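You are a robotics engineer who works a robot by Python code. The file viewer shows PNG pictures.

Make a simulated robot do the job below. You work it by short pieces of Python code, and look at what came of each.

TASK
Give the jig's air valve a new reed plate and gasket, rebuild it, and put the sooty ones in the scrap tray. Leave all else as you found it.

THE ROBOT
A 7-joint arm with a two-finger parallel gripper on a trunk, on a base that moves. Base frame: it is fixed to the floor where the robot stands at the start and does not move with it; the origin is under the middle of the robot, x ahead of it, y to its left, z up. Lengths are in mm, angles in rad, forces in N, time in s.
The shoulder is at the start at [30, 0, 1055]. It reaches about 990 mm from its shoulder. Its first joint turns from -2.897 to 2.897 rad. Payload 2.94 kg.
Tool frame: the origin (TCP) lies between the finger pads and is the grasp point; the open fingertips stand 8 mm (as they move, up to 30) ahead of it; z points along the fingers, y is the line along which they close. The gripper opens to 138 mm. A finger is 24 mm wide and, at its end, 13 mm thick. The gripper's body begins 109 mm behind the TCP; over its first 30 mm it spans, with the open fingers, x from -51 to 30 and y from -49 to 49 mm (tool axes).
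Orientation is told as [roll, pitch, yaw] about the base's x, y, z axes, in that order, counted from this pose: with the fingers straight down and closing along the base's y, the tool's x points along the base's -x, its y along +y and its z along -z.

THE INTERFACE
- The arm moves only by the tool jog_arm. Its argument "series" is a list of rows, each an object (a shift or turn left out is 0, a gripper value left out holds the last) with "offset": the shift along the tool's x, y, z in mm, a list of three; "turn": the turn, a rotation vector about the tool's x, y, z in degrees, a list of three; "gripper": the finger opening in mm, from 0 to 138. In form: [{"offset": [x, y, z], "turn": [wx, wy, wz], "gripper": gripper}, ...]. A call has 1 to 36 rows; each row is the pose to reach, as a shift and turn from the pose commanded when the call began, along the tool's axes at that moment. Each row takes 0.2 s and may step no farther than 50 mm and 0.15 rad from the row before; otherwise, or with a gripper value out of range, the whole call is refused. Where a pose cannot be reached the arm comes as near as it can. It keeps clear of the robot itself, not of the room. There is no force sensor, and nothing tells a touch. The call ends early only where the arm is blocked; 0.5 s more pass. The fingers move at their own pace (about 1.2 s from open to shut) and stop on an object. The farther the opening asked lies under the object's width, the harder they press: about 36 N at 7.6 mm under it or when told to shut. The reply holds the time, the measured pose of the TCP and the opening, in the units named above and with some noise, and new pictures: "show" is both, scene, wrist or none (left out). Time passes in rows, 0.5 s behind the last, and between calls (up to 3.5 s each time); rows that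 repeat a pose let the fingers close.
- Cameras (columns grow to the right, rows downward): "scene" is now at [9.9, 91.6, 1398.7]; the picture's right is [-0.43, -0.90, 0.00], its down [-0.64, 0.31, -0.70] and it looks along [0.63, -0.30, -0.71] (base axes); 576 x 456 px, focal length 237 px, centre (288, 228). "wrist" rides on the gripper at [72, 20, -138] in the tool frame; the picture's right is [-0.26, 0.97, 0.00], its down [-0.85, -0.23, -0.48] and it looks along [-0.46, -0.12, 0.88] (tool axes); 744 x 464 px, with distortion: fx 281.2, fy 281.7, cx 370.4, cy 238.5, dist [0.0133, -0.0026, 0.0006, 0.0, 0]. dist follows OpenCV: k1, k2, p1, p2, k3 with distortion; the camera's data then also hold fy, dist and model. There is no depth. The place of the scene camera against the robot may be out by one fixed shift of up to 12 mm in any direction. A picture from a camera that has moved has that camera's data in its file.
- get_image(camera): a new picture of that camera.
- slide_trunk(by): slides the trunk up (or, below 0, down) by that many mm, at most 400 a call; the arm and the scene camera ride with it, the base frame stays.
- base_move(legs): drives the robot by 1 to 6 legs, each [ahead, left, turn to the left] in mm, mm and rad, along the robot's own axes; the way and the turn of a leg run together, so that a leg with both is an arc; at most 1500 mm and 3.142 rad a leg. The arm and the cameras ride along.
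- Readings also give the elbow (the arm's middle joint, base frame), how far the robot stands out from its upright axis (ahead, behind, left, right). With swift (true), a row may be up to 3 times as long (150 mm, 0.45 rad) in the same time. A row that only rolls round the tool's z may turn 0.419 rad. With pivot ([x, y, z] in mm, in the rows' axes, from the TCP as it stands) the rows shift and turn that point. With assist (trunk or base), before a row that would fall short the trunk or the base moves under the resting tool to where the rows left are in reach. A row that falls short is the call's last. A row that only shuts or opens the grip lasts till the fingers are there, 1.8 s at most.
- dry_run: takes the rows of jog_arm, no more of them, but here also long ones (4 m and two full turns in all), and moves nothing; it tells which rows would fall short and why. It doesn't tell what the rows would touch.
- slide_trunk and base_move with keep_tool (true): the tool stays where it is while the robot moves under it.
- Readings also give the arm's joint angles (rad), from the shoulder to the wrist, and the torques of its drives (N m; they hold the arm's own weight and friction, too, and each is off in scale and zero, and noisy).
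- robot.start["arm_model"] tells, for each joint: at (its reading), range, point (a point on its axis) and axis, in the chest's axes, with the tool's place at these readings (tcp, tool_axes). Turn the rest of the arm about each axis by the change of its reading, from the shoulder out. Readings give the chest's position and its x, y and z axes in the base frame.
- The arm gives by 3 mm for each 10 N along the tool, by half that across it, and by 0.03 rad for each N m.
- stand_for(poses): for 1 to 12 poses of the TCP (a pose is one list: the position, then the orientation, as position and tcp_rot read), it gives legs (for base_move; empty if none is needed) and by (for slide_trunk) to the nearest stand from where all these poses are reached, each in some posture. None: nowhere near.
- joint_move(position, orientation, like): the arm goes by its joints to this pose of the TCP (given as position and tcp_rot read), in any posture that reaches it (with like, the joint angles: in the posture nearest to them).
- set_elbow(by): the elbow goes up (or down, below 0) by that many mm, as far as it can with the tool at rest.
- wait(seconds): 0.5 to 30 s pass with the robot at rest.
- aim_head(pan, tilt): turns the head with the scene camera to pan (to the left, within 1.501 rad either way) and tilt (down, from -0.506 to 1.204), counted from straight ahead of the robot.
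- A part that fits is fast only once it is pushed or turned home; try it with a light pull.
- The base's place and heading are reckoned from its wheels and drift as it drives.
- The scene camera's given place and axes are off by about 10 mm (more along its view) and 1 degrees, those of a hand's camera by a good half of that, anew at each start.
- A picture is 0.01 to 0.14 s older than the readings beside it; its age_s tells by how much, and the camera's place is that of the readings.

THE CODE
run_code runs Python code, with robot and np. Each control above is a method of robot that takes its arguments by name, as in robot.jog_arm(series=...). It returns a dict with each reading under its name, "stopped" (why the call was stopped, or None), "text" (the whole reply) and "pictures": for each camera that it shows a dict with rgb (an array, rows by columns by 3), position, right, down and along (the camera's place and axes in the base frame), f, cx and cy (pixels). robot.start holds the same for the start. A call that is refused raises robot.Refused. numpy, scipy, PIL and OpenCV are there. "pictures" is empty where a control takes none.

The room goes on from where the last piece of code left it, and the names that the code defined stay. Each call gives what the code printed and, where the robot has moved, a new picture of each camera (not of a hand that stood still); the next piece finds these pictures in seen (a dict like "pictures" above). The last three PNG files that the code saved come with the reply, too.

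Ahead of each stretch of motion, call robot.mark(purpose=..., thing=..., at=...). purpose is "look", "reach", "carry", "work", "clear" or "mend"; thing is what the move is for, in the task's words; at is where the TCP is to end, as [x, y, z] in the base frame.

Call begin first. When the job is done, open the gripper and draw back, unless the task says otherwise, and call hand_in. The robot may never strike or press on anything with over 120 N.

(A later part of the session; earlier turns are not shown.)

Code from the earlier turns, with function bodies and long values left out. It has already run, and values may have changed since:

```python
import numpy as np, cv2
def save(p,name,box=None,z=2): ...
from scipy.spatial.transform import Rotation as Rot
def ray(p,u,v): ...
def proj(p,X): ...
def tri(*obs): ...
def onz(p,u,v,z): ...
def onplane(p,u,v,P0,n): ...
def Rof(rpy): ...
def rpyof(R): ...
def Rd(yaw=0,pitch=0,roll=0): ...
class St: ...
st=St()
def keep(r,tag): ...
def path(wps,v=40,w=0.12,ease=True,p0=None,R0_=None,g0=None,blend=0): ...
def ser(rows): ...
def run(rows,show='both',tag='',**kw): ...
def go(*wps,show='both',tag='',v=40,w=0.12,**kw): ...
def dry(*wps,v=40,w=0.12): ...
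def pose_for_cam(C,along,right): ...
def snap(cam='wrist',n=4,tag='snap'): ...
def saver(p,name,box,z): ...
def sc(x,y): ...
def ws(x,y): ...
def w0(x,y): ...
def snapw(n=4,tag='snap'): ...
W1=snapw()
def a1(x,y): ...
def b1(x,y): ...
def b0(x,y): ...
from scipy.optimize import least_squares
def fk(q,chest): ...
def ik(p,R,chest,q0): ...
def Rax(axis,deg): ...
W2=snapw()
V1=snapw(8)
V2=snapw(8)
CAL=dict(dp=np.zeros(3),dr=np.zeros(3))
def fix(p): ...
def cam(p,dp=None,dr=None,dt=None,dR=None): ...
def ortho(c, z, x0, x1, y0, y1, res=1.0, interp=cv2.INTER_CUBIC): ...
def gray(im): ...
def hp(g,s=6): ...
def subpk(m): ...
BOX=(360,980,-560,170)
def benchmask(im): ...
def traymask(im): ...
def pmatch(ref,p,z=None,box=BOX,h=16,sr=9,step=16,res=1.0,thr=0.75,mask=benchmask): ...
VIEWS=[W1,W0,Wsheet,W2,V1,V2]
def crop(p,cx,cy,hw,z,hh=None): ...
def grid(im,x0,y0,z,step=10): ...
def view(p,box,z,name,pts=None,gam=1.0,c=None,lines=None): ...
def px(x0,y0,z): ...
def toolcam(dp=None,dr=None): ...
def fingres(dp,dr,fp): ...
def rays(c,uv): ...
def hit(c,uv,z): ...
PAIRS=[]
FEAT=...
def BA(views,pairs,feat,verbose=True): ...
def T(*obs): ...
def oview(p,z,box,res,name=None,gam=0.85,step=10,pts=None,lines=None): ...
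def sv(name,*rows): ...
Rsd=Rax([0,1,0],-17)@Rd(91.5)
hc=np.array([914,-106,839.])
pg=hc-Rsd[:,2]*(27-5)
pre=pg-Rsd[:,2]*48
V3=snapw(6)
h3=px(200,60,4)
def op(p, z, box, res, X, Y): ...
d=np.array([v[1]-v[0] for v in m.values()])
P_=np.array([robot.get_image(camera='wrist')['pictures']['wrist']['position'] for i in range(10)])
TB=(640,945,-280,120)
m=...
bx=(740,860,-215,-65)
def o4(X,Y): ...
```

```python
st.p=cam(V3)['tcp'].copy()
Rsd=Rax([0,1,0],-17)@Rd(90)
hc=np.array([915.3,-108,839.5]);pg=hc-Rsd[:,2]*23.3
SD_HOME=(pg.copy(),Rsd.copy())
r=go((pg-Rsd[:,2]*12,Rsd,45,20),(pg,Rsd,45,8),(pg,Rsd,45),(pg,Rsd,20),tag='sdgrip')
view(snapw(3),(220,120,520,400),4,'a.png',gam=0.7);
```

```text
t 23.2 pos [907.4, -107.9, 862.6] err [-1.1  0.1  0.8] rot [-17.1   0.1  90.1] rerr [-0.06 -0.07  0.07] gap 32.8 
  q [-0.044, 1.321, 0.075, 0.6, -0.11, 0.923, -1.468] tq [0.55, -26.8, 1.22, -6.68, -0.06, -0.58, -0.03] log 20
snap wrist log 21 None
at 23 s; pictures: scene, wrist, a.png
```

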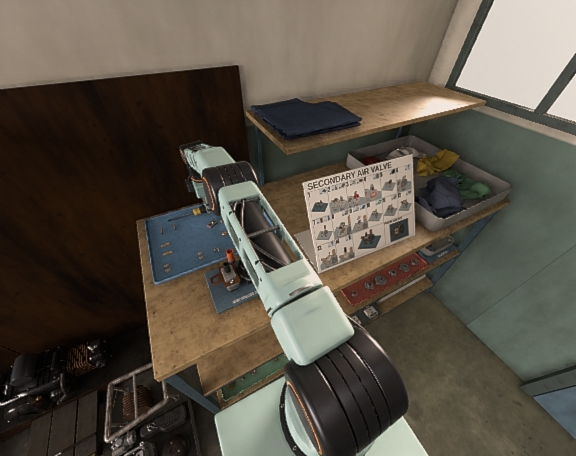

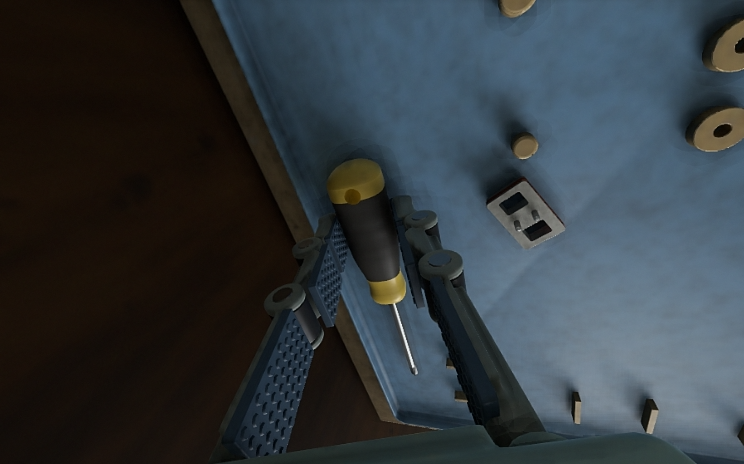

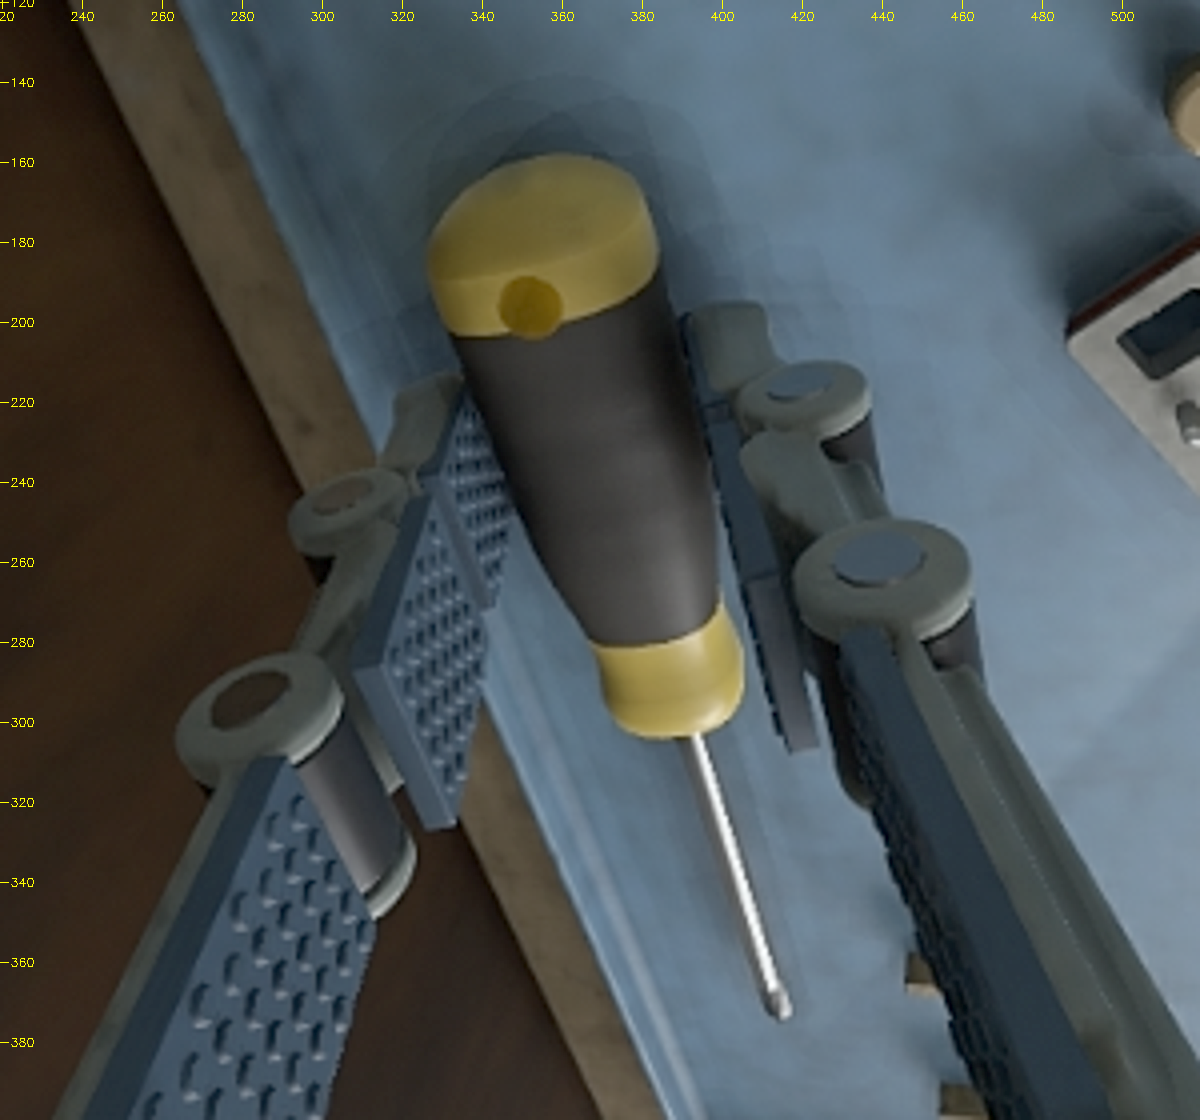

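```python
PSI=-25;dd=np.array([np.cos(np.radians(PSI)),np.sin(np.radians(PSI)),0])
butt=np.array([376,108,835.6])
pV=butt+dd*40+[0,0,23.3]
Rv=Rd(PSI)
def Rpitch(a): return Rd(PSI)@Rax([0,1,0],-a)
print(Rpitch(88.5)[:,2],Rpitch(88.5)[:,0])
pH=butt+dd*22
wps=[(st.p+[-15,0,50],st.R,20),([650,40,935],Rd(35),20),(pV+[0,0,28],Rv,20),(pV,Rv,20),(butt+dd*30+[0,0,14],Rpitch(45),20),(pH,Rpitch(88.5),20),(pH+[20,0,120],Rpitch(70),20),([505,-60,1120],Rd(0),20)]
dry(*wps,v=60,w=0.2)
q=np.array(st.last['joint angles']);ch=np.array(st.last['chest position'])
for p,R,g in wps:
    q,e,pts=ik(np.array(p,float),R,ch,q);print(q.round(2),round(e,1),'elbow',pts[3].round(),'wrist',pts[5].round())
```

```text
[ 0.90599722 -0.42247344 -0.02617695] [-0.02372437  0.01106286 -0.99965732]
would fall short: row 21, 22, 23, 27, 28, 29, 30, 31, 32 (row 21: the arm would meet the robot's body; short by 3.0 mm and 0.14 rad; another posture of the arm reaches the last pose; with assist the robot looks for a place from which the rows are in reach)
[-0.05  1.17  0.03  0.76 -0.06  0.92 -1.48] 0.0 elbow [ 475. -132. 1263.] wrist [ 814. -108. 1172.]
[-0.4   0.72 -0.07  1.55  0.06  0.88 -0.3 ] 0.0 elbow [ 373.  -51. 1403.] wrist [ 650.   40. 1207.]
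[-0.86  0.47 -0.17  2.24  0.17  0.45  0.99] 0.0 elbow [ 261.   -9. 1460.] wrist [ 412.   91. 1159.]
[-0.78  0.54 -0.08  2.23  0.11  0.37  1.05] 0.0 elbow [ 285.   -2. 1445.] wrist [ 412.   91. 1131.]
[-2.03  1.04 -0.81  2.27 -0.23  0.29  2.11] 0.0 elbow [  10.  148. 1315.] wrist [ 229.  177. 1042.]
[-2.05  1.51 -0.51  1.85 -0.67  1.06  2.87] 0.0 elbow [ -22.  175. 1147.] wrist [149. 214. 843.]
[-1.66  0.79 -0.25  2.22 -1.13  1.11  2.92] 0.0 elbow [ 116.  127. 1384.] wrist [ 184.  207. 1049.]
[-0.46  0.06 -0.23  1.96  0.01  1.13  0.23] 0.0 elbow [ 183. -135. 1512.] wrist [ 505.  -60. 1392.]
at 23 s; pictures: scene, wrist
```

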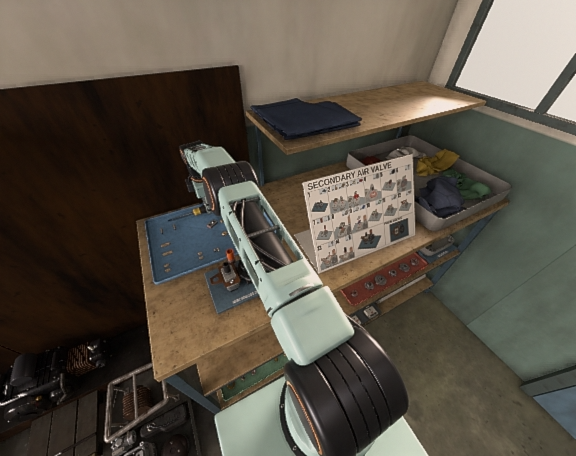

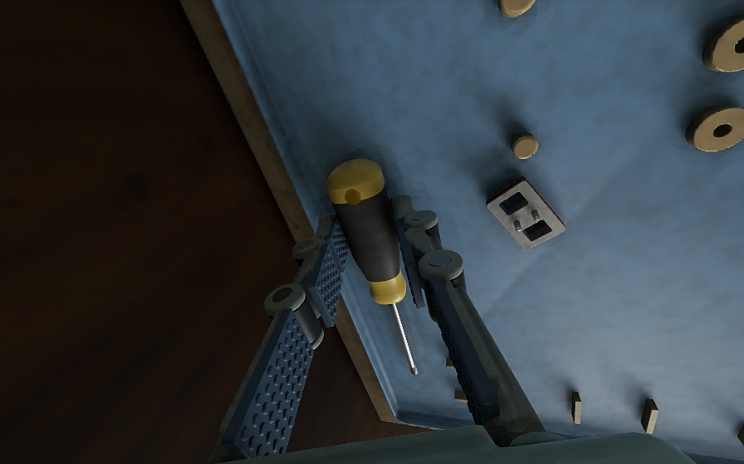

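```python
for PSI,b in [(-45,(380,135)),(-60,(380,146)),(-75,(395,148)),(-90,(425,148))]:
    dd=np.array([np.cos(np.radians(PSI)),np.sin(np.radians(PSI)),0]);butt=np.array([*b,835.6]);pV=butt+dd*40+[0,0,23.3];Rv=Rd(PSI);pH=butt+dd*22
    wps=[([650,40,935],Rd(25),20),(pV,Rv,20),(butt+dd*30+[0,0,14],Rpitch(45),20),(pH,Rpitch(88.5),20),(pH+[20,0,120],Rpitch(70),20),([505,-60,1120],Rd(PSI),20)]
    print('PSI',PSI);dry(*wps,v=70,w=0.26)
    q=np.array(st.last['joint angles'])
    for p,R,g in wps:
        q,e,pts=ik(np.array(p,float),R,ch,q);print('  ',q.round(2),round(e,1),'elbow',pts[3].round(),'wrist',pts[5].round())
```

```text
PSI -45
every row is in reach
   [-0.4   0.72 -0.07  1.55  0.06  0.88 -0.13] 0.0 elbow [ 373.  -51. 1403.] wrist [ 650.   40. 1207.]
   [-0.94  0.56 -0.21  2.21  0.3   0.4   1.27] 0.0 elbow [ 267.   21. 1441.] wrist [ 408.  107. 1131.]
   [-1.56  0.89 -0.36  2.01 -0.59  0.77  2.58] 0.0 elbow [ 146.  147. 1357.] wrist [ 265.  250. 1042.]
   [-1.58  1.43 -0.21  1.51 -0.77  1.54  2.86] 0.0 elbow [ 133.  209. 1172.] wrist [203. 312. 843.]
   [-1.4   0.88 -0.07  1.87 -0.9   1.41  2.78] 0.0 elbow [ 183.  142. 1358.] wrist [ 235.  300. 1049.]
   [-0.41  0.06 -0.17  1.96  0.01  1.13  1.02] 0.0 elbow [ 183. -136. 1512.] wrist [ 505.  -60. 1392.]
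PSI -60
every row is in reach
   [-0.4   0.72 -0.07  1.55  0.06  0.88 -0.13] 0.0 elbow [ 373.  -51. 1403.] wrist [ 650.   40. 1207.]
   [-0.99  0.56 -0.25  2.22  0.35  0.4   1.51] 0.0 elbow [ 258.   28. 1441.] wrist [ 400.  111. 1131.]
   [-1.45  0.93 -0.3   1.85 -0.42  0.96  2.59] 0.0 elbow [ 178.  152. 1344.] wrist [ 299.  287. 1042.]
   [-1.45  1.49 -0.17  1.26 -0.65  1.75  2.77] 0.0 elbow [ 180.  206. 1149.] wrist [255. 362. 843.]
   [-1.31  0.96 -0.05  1.64 -0.73  1.58  2.74] 0.0 elbow [ 213.  152. 1332.] wrist [ 283.  348. 1049.]
   [-0.4   0.06 -0.16  1.96  0.01  1.13  1.28] 0.0 elbow [ 183. -136. 1512.] wrist [ 505.  -60. 1392.]
PSI -75
every row is in reach
   [-0.4   0.72 -0.07  1.55  0.06  0.88 -0.13] 0.0 elbow [ 373.  -51. 1403.] wrist [ 650.   40. 1207.]
   [-1.01  0.57 -0.28  2.21  0.39  0.41  1.72] 0.0 elbow [ 257.   31. 1440.] wrist [ 405.  109. 1131.]
   [-1.32  0.98 -0.27  1.7  -0.3   1.12  2.63] 0.0 elbow [ 217.  153. 1329.] wrist [ 353.  305. 1042.]
   [-1.3   1.58 -0.15  1.   -0.57  1.95  2.72] 0.0 elbow [ 233.  193. 1118.] wrist [330. 389. 843.]
   [-1.19  1.05 -0.04  1.43 -0.61  1.74  2.73] 0.0 elbow [ 253.  154. 1304.] wrist [ 354.  374. 1049.]
   [-0.38  0.06 -0.14  1.96  0.01  1.13  1.54] 0.0 elbow [ 183. -136. 1512.] wrist [ 505.  -60. 1392.]
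PSI -90
would fall short: row 20 (row 20: joint 6 at its end (1 is at the shoulder); short by 2.0 mm and 0.087 rad; another posture of the arm reaches the last pose; with assist the robot looks for a place from which the rows are in reach)
   [-0.4   0.72 -0.07  1.55  0.06  0.88 -0.13] 0.0 elbow [ 373.  -51. 1403.] wrist [ 650.   40. 1207.]
   [-0.99  0.59 -0.31  2.17  0.41  0.44  1.93] 0.0 elbow [ 264.   33. 1435.] wrist [ 425.  108. 1131.]
   [-1.17  1.04 -0.24  1.53 -0.21  1.27  2.68] 0.0 elbow [ 265.  146. 1309.] wrist [ 425.  310. 1042.]
   [-1.39  1.74 -0.75  0.82 -0.    2.01  2.41] 17.9 elbow [ 217.  188. 1068.] wrist [414. 386. 854.]
   [-1.18  1.18 -0.25  1.18 -0.38  1.87  2.62] 0.0 elbow [ 271.  163. 1262.] wrist [ 445.  382. 1049.]
   [-0.42  0.06 -0.18  1.96  0.01  1.13  1.8 ] 0.0 elbow [ 183. -136. 1512.] wrist [ 505.  -60. 1392.]
at 23 s; pictures: scene, wrist
```

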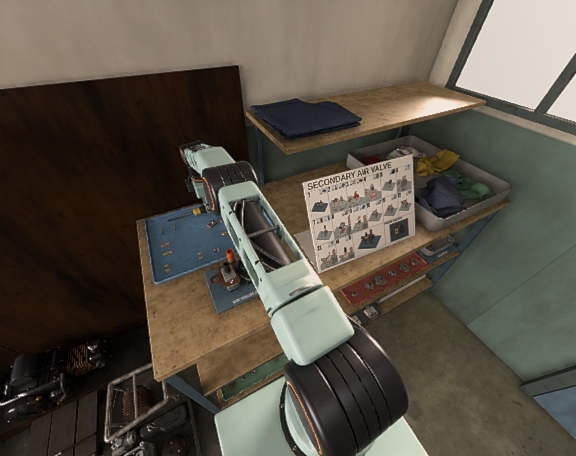

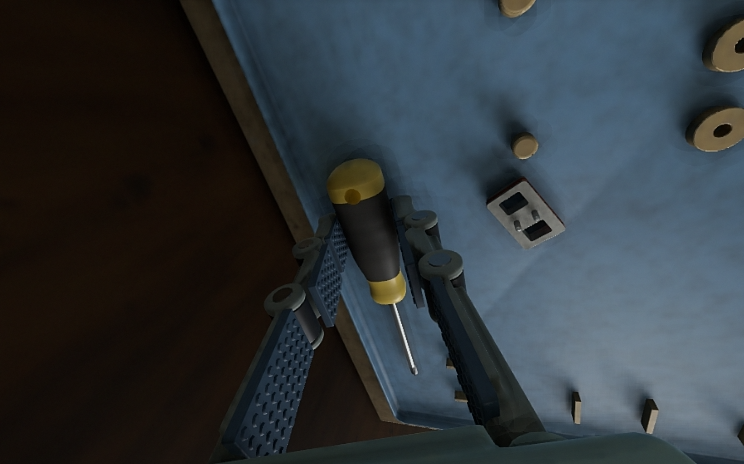

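```python
def locate(p,refs=None,verbose=True,sp=1.5,sr_=0.003,extra=None,planes=None):
    fix(p);p.pop('dt',None);p.pop('dR',None)
    refs=refs or [W1,V1,V2,W2,V3]
    for it in range(2):
        X=[];U=[]
        for ref in refs:
            for z,box,mask,thr in (planes or [(CAL['zs'][0],BOX,benchmask,0.75),(CAL['zs'][1],TB,traymask,0.65)]):
                m=pmatch(ref,p,z=z,box=box,mask=mask,thr=thr,sr=8 if it==0 else 4,step=14)
                X+=[v[0] for v in m.values()];U+=[v[3] for v in m.values()]
        X=np.array(X);U=np.array(U);n=len(X)
        if n<5 and not extra: print('locate: too few',n);return cam(p)
        def f(x):
            c=cam(p,dt=x[:3],dR=x[3:]/300);r=[x[:3]/sp,x[3:]/300/sr_]
            if n: r.append(((proj(c,X)-U)/(0.4*max(1,np.sqrt(n/40)))).ravel())
            for P,uv in (extra or []): r.append((proj(c,P)[0]-uv)/0.3)
            return np.concatenate(r)
        sol=least_squares(f,np.zeros(6),loss='soft_l1',f_scale=0.5);p['dt']=sol.x[:3];p['dR']=sol.x[3:]/300
    c=cam(p)
    if verbose: print('locate n',n,'res px',np.median(np.abs(proj(c,X)-U)).round(2) if n else '','tcp',c['tcp'].round(2),'vs cmd',(c['tcp']-st.p).round(2),'rot vs cmd',np.degrees(Rot.from_matrix(c['R']@st.R.T).as_rotvec()).round(2),'dt',p['dt'].round(1),'sd',np.sqrt(np.diag(np.linalg.inv(sol.jac.T@sol.jac)))[:3].round(2))
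    return c
G0=st.W;locate(G0)
PSI=-42;dd=np.array([np.cos(np.radians(PSI)),np.sin(np.radians(PSI)),0]);butt=np.array([390,130,835.6]);pV=butt+dd*40+[0,0,23.3];Rv=Rd(PSI);pH=butt+dd*22
wps=[(st.p+[-4,0,14],st.R,20,14),(st.p+[-25,5,60],Rax([0,1,0],-15)@Rd(86),20),([650,40,935],Rd(25),20),(pV+[15,-5,45],Rd(PSI+4),20),(pV+[0,0,14],Rv,20,20)]
dry(*(wps[2:]+[(pV,Rv,20),(butt+dd*30+[0,0,14],Rpitch(45),20),(pH,Rpitch(88.5),20)]),v=70,w=0.2)
robot.mark(purpose='carry',thing='screwdriver, to the bench edge to grip it in line',at=[float(x) for x in pV])
r=go(*wps,tag='sdabove',w=0.14)
E1=snapw(4);locate(E1);
```

```text
locate n 128 res px 0.43 tcp [ 908.36 -108.4   862.98] vs cmd [-0.13 -0.4   1.19] rot vs cmd [-0.13 -0.33 -0.11] dt [ 0.9  1.1 -0.7] sd [0.14 0.1  0.28]
every row is in reach
t 28.1 pos [417.9, 103.7, 873.8] err [-1.8  0.5  0.9] rot [  0.1   0.3 -41.9] rerr [0.27 0.22 0.06] gap 32.8 
  q [-1.061, 0.552, -0.384, 2.196, 0.459, 0.469, 1.045] tq [0.64, -15.13, -0.63, -2.84, 0.07, 0.11, -0.03] log 23
snap wrist log 24 None
locate n 73 res px 0.06 tcp [416.32 104.29 874.23] vs cmd [-3.41  1.06  1.33] rot vs cmd [0.28 0.29 0.13] dt [-1.2  2.   0. ] sd [0.54 0.27 0.78]
at 28 s; pictures: scene, wrist
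```

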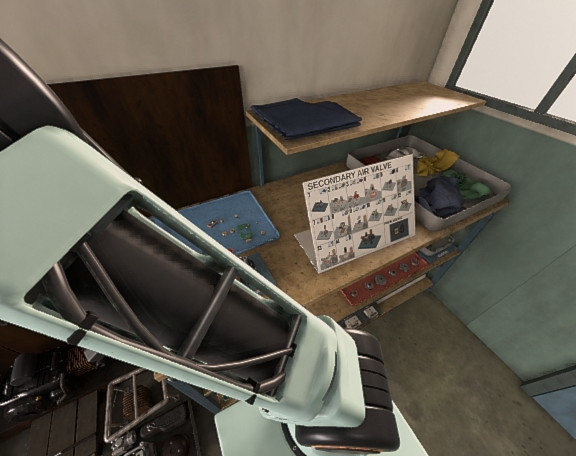

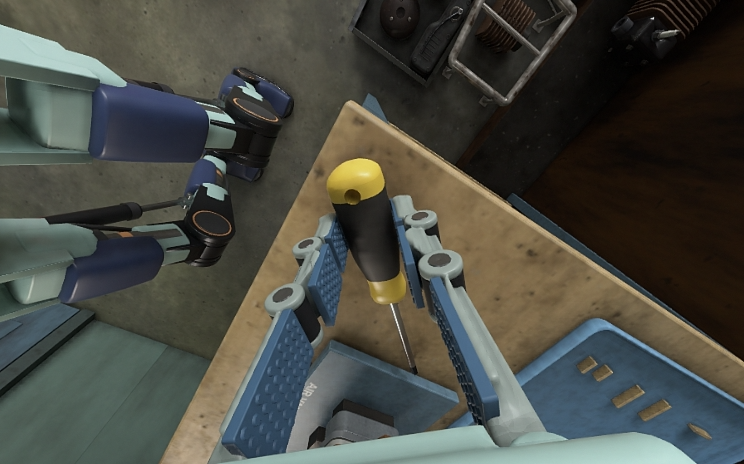

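```python
st.p=cam(E1)['tcp'].copy()
pV=np.array([418.5,104,859.9]);butt=pV-dd*40;butt[2]=835.7
r=go((pV+[0,0,3],Rv,20,12),(pV,Rv,20),(pV,Rv,20),(pV,Rv,48),show='none')
robot.mark(purpose='reach',thing='screwdriver, gripped in line with the wrist',at=[float(x) for x in butt+dd*22])
def swing(a): # TCP path for lean a (deg)
    return butt+dd*np.interp(a,[0,45,88.5],[40,29,22])+[0,0,np.interp(a,[0,30,50,70,88.5],[24.2,24,20,12,3])]
r=go(*[(swing(a),Rpitch(a),48) for a in np.linspace(0,50,8)[1:]],w=0.14,tag='swing50')
E2=snapw(4);locate(E2);
```

```text
t 29.1 pos [421.4, 101.9, 858.4] err [ 2.9 -2.1 -1.5] rot [ -0.1   0.2 -41.9] rerr [0.11 0.21 0.06] gap 47.9 
  q [-1.031, 0.592, -0.354, 2.187, 0.48, 0.438, 1.021] tq [0.58, -14.75, -0.67, -2.48, 0.09, 0.03, -0.03] log 24
t 31.6 pos [411.1, 110.7, 857.3] err [ 1.4 -1.2  1.6] rot [ -0.1 -50.  -41.9] rerr [-0.03  0.08 -0.03] gap 47.9 
  q [-1.847, 1.045, -0.679, 2.007, -0.276, 0.693, 2.302] tq [0.38, -16.18, -4.47, 0.25, -0.69, 0.96, -0.04] log 26
snap wrist log 27 None
locate n 56 res px 0.04 tcp [409.53 111.39 855.77] vs cmd [-0.19 -0.51  0.07] rot vs cmd [0.1  0.1  0.05] dt [-1.6  2.8  0.3] sd [1.15 0.67 0.51]
at 32 s; pictures: scene, wrist
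```

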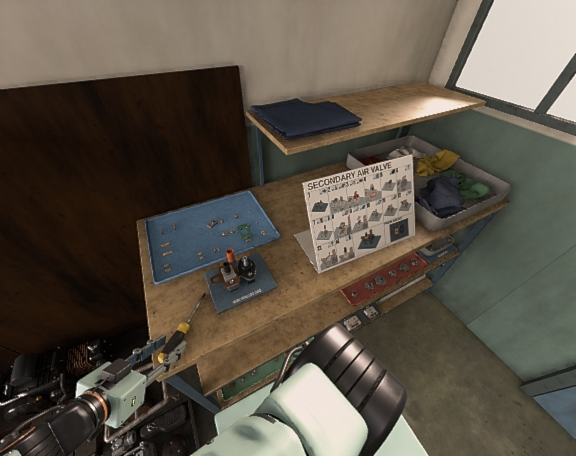

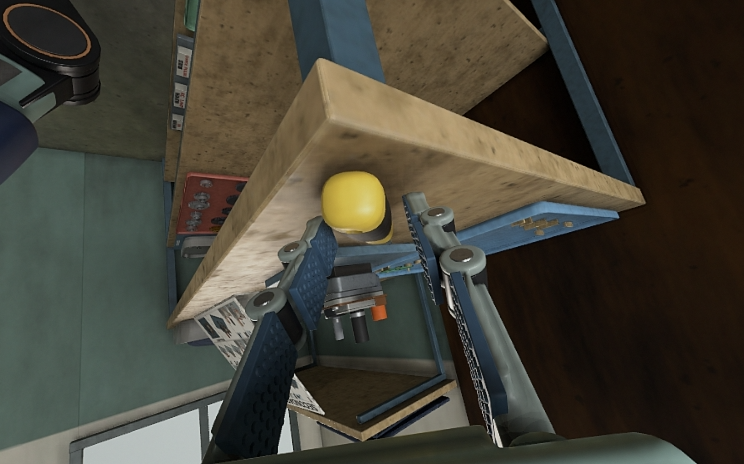

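```python
nn=np.array([-dd[1],dd[0],0])
def circ(c,a,b,r,n=48): return np.array([c+r*(np.cos(t)*a+np.sin(t)*b) for t in np.linspace(0,2*np.pi,n)])
ez=np.array([0,0,1.])
view(E2,(280,140,450,280),8,'a.png',pts=[butt,butt+dd*197+[0,0,-4]],lines=[circ(butt+dd*12,nn,ez,16.5),circ(butt+dd*97-2.5*ez,nn,ez,13.5)])
view(E1,(280,90,450,390),4,'b.png');
S2=snap('scene',4);view(S2,(130,270,250,390),8,'c.png',c=S2,pts=[butt,butt+dd*197+[0,0,-4]]);
```

```text
snap scene log 28 None
at 32 s; pictures: a.png, b.png, c.png
```

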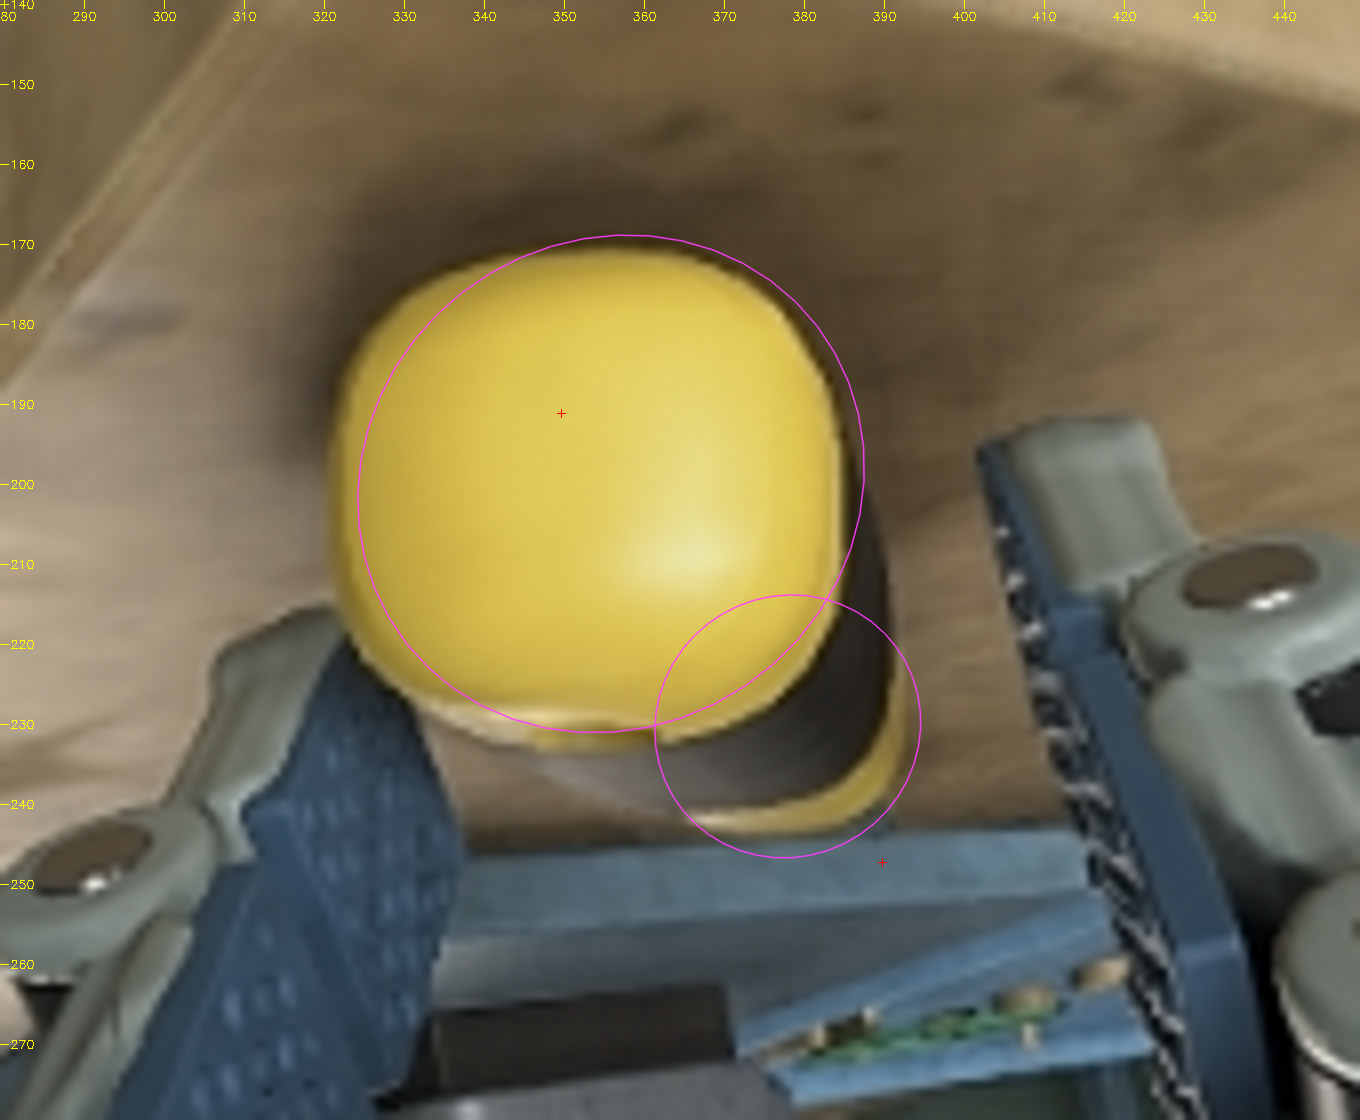

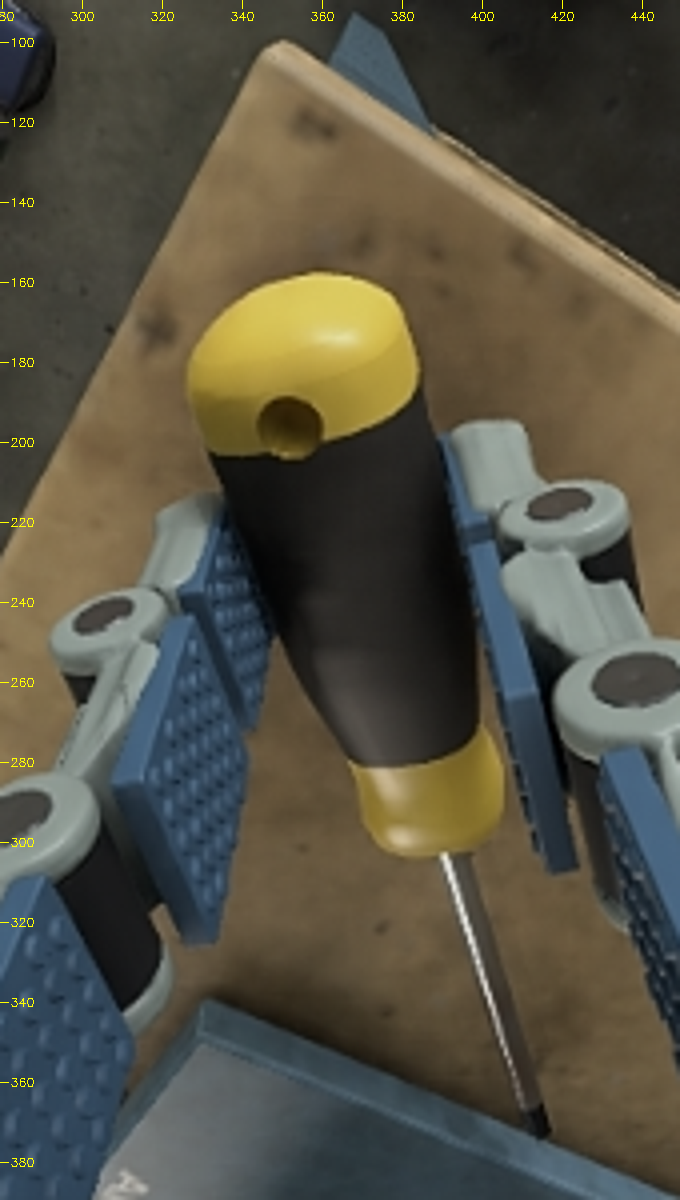

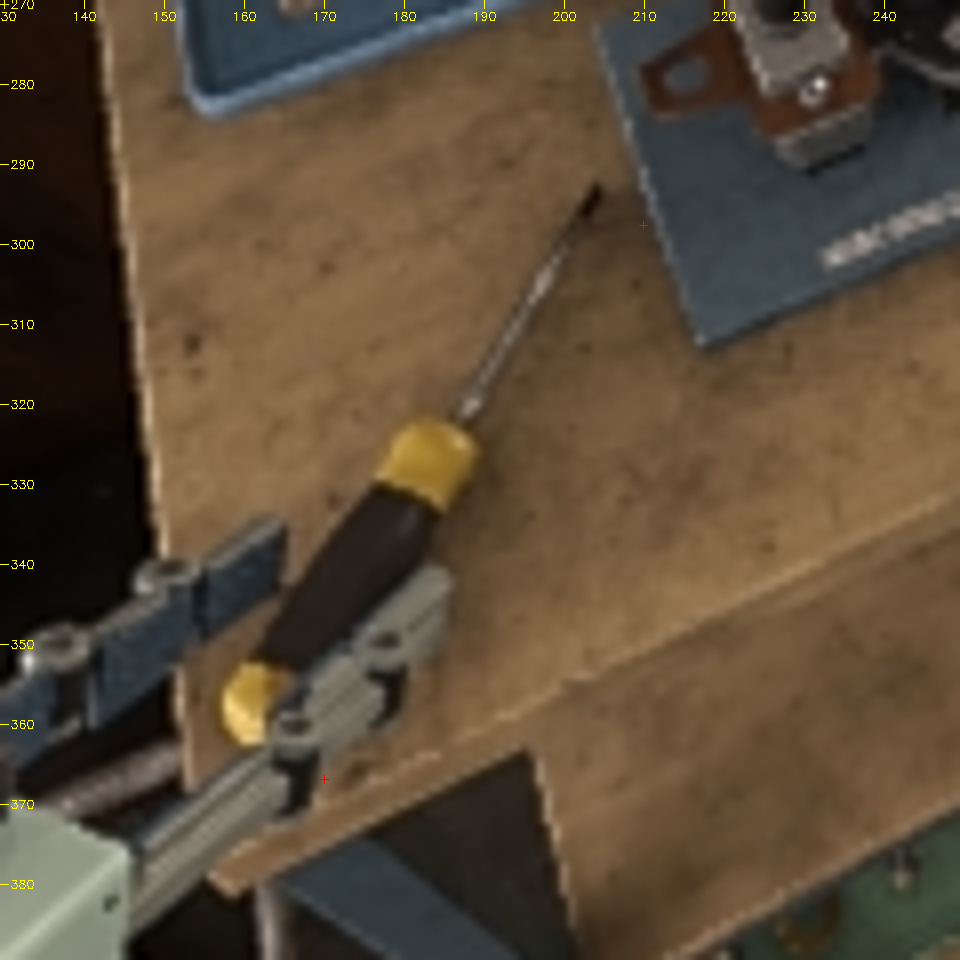

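```python
pH=butt+dd*22-nn*1.2;pH[2]=836.7;RH=Rpitch(86.8)
def swing(a):
    return butt-nn*1.2+dd*np.interp(a,[0,45,86.8],[40,29,22])+[0,0,np.interp(a,[0,30,50,70,86.8],[24.2,24,20,12,1.0])]
r=go(*[(swing(a),Rpitch(a),46) for a in (57.5,65,72,78,83,86)],(pH,RH,46),(pH,RH,46),(pH,RH,15),w=0.14,tag='inline')
E3=snapw(4);print(E3['tcp']-st.p)
view(E3,(280,140,450,300),7,'a.png',gam=0.8);
```

```text
t 34.4 pos [406.0, 114.3, 836.5] err [ 1.7 -0.9 -0.2] rot [  2.8 -86.8 -45. ] rerr [ 0.11 -0.11 -0.23] gap 33.3 
  q [-1.834, 1.487, -0.51, 1.59, -0.522, 1.302, 2.672] tq [0.26, -17.58, -4.31, 1.24, -0.7, 1.73, 0.06] log 30
snap wrist log 31 None
[ 0.69155214 -1.46307785 -0.30998841]
at 34 s; pictures: scene, wrist, a.png
```

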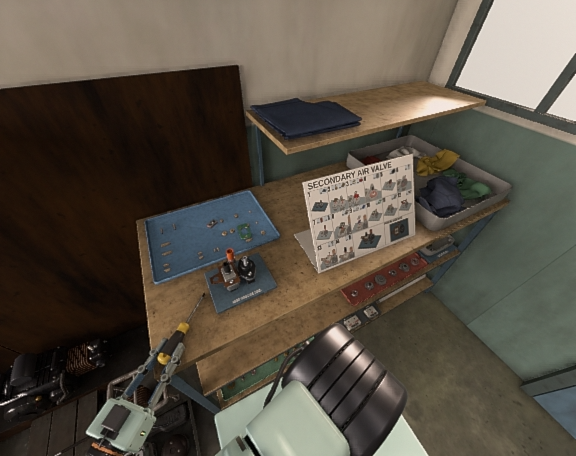

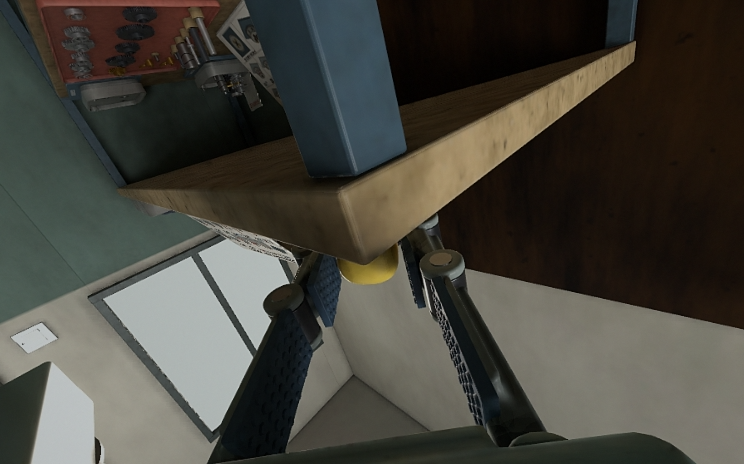

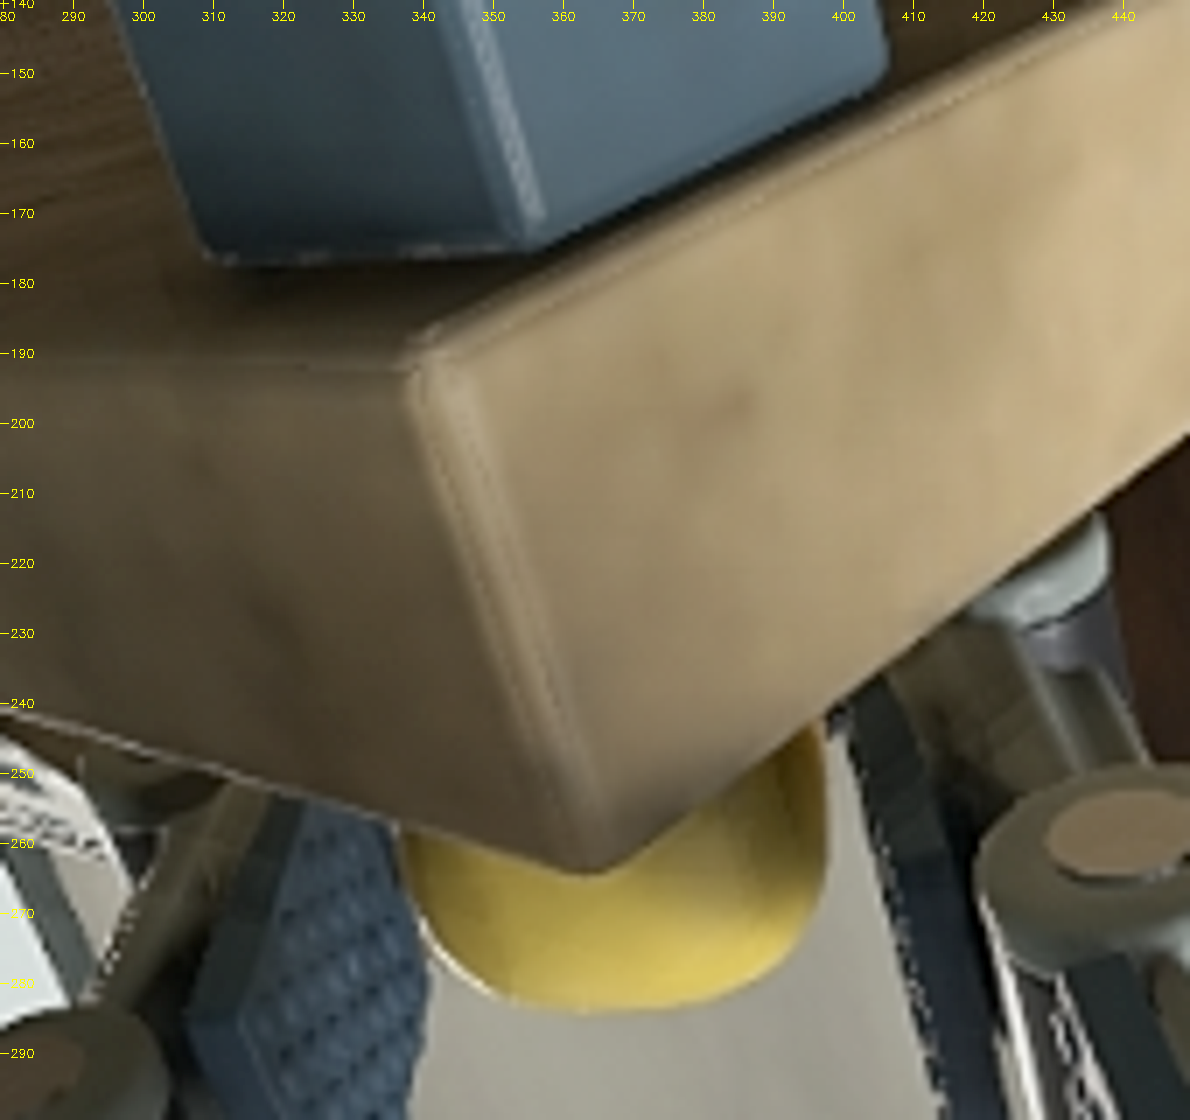

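```python
SD_EDGE=(st.p.copy(),st.R.copy())
LT=181.5
def bytip(tip,R,g=None,v=None,T_=None):
    T_=np.array([0,0,LT]) if T_ is None else T_
    w=(np.array(tip,float)-R@T_,R,g)
    return w if v is None else w+(v,)
SF=np.array([504.9,-89.5,886.5]);SB=np.array([565.1,-88.0,886.5])
tip0=st.p+st.R[:,2]*LT;print(tip0)
wps=[(st.p+[0,0,12],st.R,15,12),bytip(tip0+[-3,3,55],Rpitch(84),15,45),bytip([528,0,925],Rpitch(68),15),bytip([518,-15,950],Rpitch(48),15),bytip([508,-45,955],Rpitch(26),15),bytip([503,-78,940],Rpitch(8),15),bytip(SF+[0,0,25],Rd(PSI),15)]
dry(*wps,w=0.13)
robot.mark(purpose='carry',thing='screwdriver to the near cover screw',at=[float(x) for x in wps[-1][0]])
r=go(*wps,w=0.13,tag='aboveF')
D1=snapw(8);locate(D1);
view(D1,(310,100,420,240),9,'a.png',gam=0.8,pts=[SF,cam(D1)['tcp']+cam(D1)['R']@[0,0,LT]]);
```

```text
[538.99091129  -6.1052631  826.56839684]
every row is in reach
t 39.0 pos [506.9, -92.9, 1094.1] err [ 2.  -3.4  1.1] rot [  0.2  -0.4 -42.2] rerr [-0.14 -0.41 -0.17] gap 33.3 
  q [-0.7, 0.079, -0.562, 2.028, 0.045, 1.04, 0.852] tq [0.08, -9.73, 0.69, -6.14, -0.03, -0.02, 0.04] log 33
snap wrist log 34 None
locate n 1661 res px 0.05 tcp [ 506.82  -91.85 1093.55] vs cmd [ 1.92 -2.35  0.55] rot vs cmd [ 0.11 -0.18 -0.19] dt [ 1.8 -0.  -0.5] sd [0.4  0.34 0.34]
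at 39 s; pictures: scene, wrist, a.png
```

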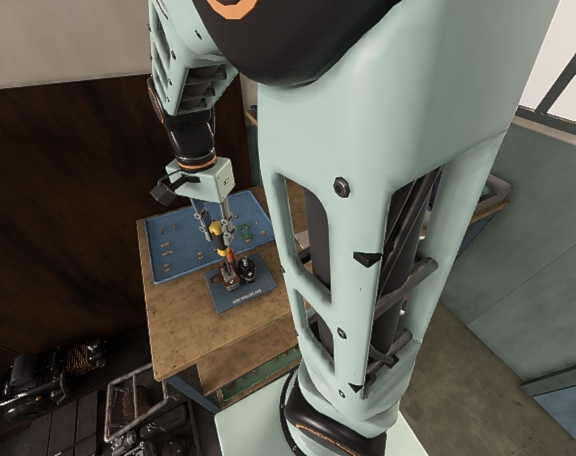

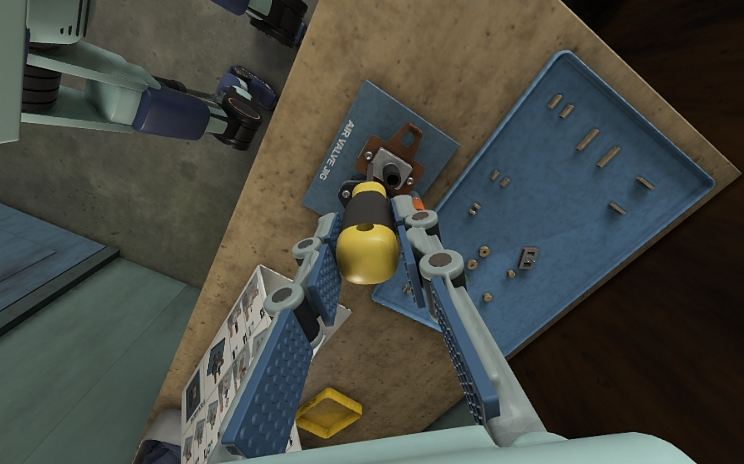

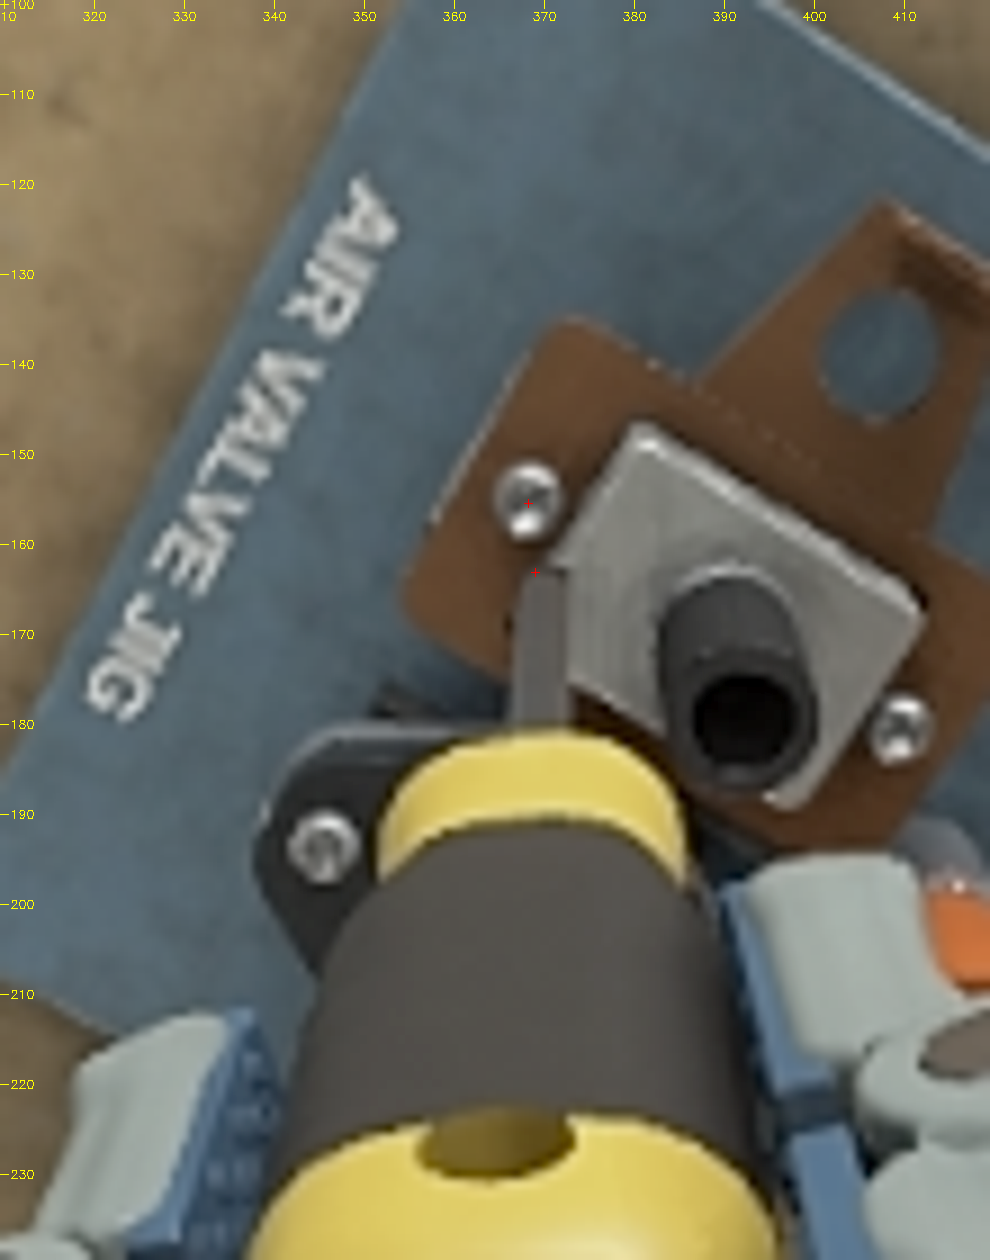

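```python
st.p=cam(D1)['tcp'].copy()
tc=toolcam()
def tipest(u,v,L=LT):
    o,d=ray(tc,u,v);return o+d*(L-o[2])/d[2]
TIP=tipest(369.4,163.5);print(TIP)
def go_roll(p1,yaw0,yaw1,g=None,step=23,**kw):
    n=int(np.ceil(abs(yaw1-yaw0)/step));return [(st.p+(np.array(p1)-st.p)*k/n,Rd(yaw0+(yaw1-yaw0)*k/n),st.g if g is None else g) for k in range(1,n+1)]
robot.mark(purpose='reach',thing='near cover screw, with the screwdriver',at=[float(x) for x in SF+[0,0,LT+3]])
Y0=-133
tgt=bytip([SF[0],SF[1],890.0],Rd(Y0),T_=TIP)[0]
rows=go_roll(tgt,PSI,Y0,step=20)
print(robot.dry_run(series=ser(rows))['text'])
try:
    r=run(rows,tag='overF')
except robot.Refused as e:
    print('refused',e); r=go((tgt,Rd(Y0)),w=0.145,tag='overF')
D2=snapw(8);locate(D2);
view(D2,(340,135,400,195),16,'a.png',gam=0.8,pts=[SF,cam(D2)['tcp']+cam(D2)['R']@TIP]);
print('tip',cam(D2)['tcp']+cam(D2)['R']@TIP)
```

```text
[ -0.50276012   0.28733719 181.5       ]
every row is in reach
refused row 1 steps farther than a row can; nothing moved
t 41.7 pos [503.9, -87.5, 1072.9] err [-1.1  1.4  1.4] rot [ 2.000e-01  1.000e-01 -1.328e+02] rerr [-0.11 -0.21  0.19] gap 33.3 
  q [-0.768, 0.115, -0.632, 2.065, 0.079, 0.983, 2.414] tq [0.54, -9.09, -0.15, -6.44, 0.01, 0.0, 0.01] log 36
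snap wrist log 37 None
locate n 787 res px 0.06 tcp [ 504.85  -88.46 1072.04] vs cmd [-0.18  0.47  0.54] rot vs cmd [ 0.01 -0.24  0.28] dt [ 0.8 -1.1 -1.5] sd [0.39 0.4  0.25]
tip [505.46749274 -89.00238783 890.54382047]
at 42 s; pictures: scene, wrist, a.png
```

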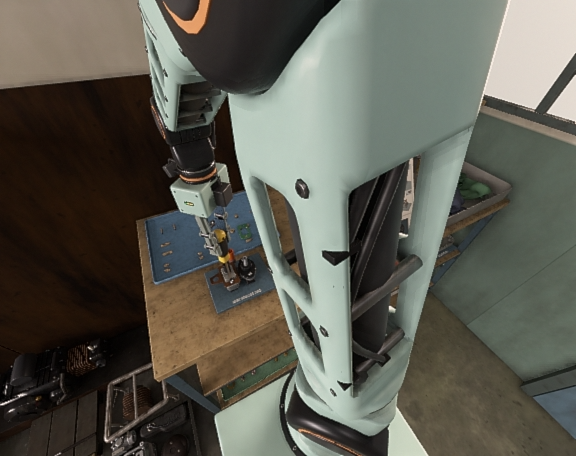

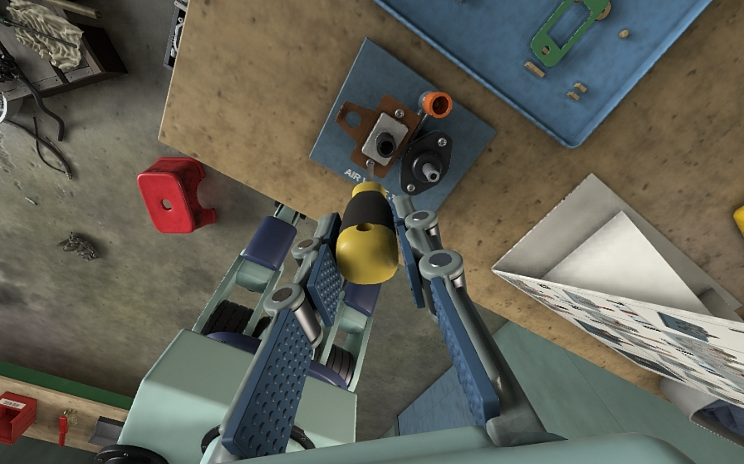

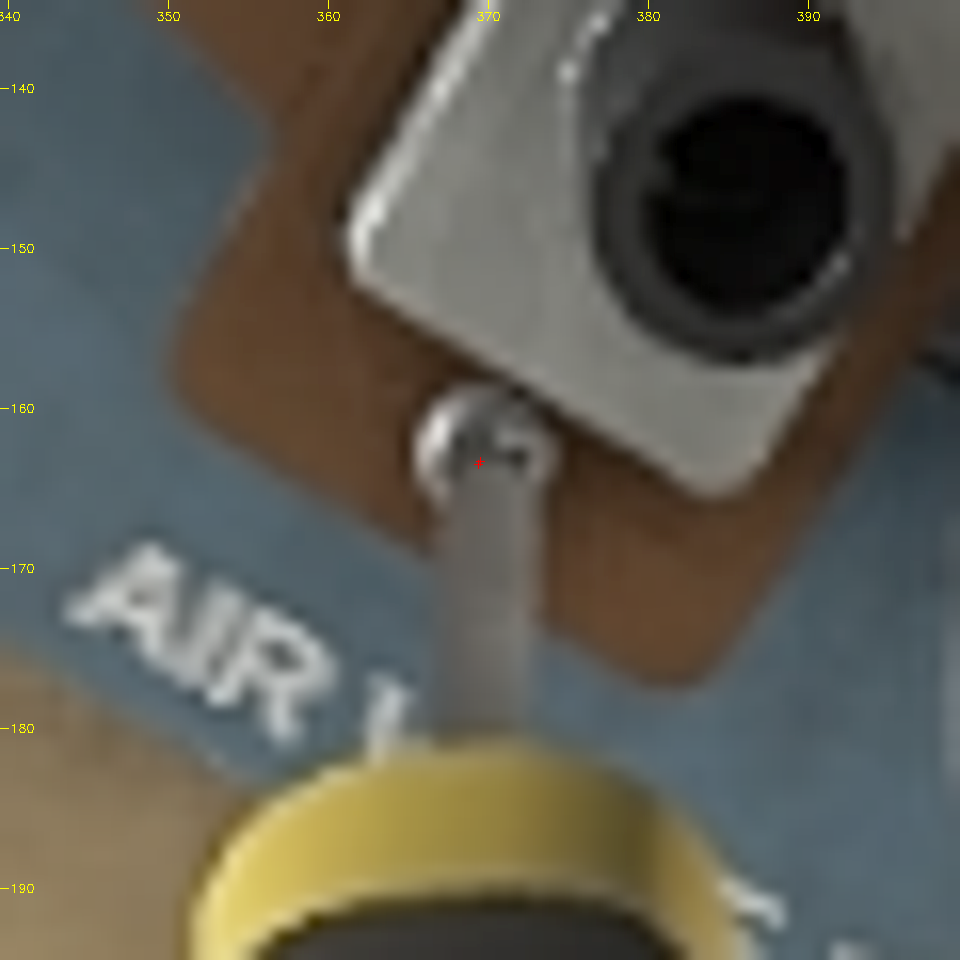

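```python
TIP=tipest(369.9,163.5);print(TIP)
c=cam(D2);tipw=c['tcp']+c['R']@TIP;print(tipw)
SFv=hit(c,[(369.7,163.1)],886.3)[0];print(SFv)
d=np.r_[(SF[:2]+SFv[:2])/2-tipw[:2],0];print(d)
robot.mark(purpose='work',thing='near cover screw: undo it',at=[float(x) for x in st.p+d+[0,0,-7.5]])
st.p=c['tcp'].copy()
r=go((st.p+d+[0,0,-2],st.R),(st.p+d+[0,0,-7.8],st.R,None,3),tag='inF')
D3=snapw(8);locate(D3);
view(D3,(340,135,400,195),16,'a.png',gam=0.8,pts=[SF,cam(D3)['tcp']+cam(D3)['R']@TIP]);
print('tip',cam(D3)['tcp']+cam(D3)['R']@TIP)
```

```text
[ -0.64813153   0.82737445 181.5       ]
[505.76559666 -89.47557467 890.54498648]
[505.1736289  -89.58442101 886.3       ]
[-0.72878221 -0.06663584  0.        ]
t 42.6 pos [503.1, -89.1, 1068.7] err [-1.  -0.6  4.5] rot [-1.00e-01 -1.00e-01 -1.33e+02] rerr [-0.01  0.16 -0.04] gap 33.3 
  q [-0.761, 0.127, -0.63, 2.066, 0.091, 0.977, 2.402] tq [0.78, -5.97, 0.49, -3.55, 0.05, -0.32, -0.03] log 39
snap wrist log 40 None
locate n 765 res px 0.06 tcp [ 504.36  -89.33 1068.3 ] vs cmd [ 0.24 -0.8   4.05] rot vs cmd [0.14 0.11 0.04] dt [ 1.3 -1.3 -0.3] sd [0.39 0.41 0.24]
tip [504.17601326 -89.9201327  886.79357116]
at 43 s; pictures: scene, wrist, a.png
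```

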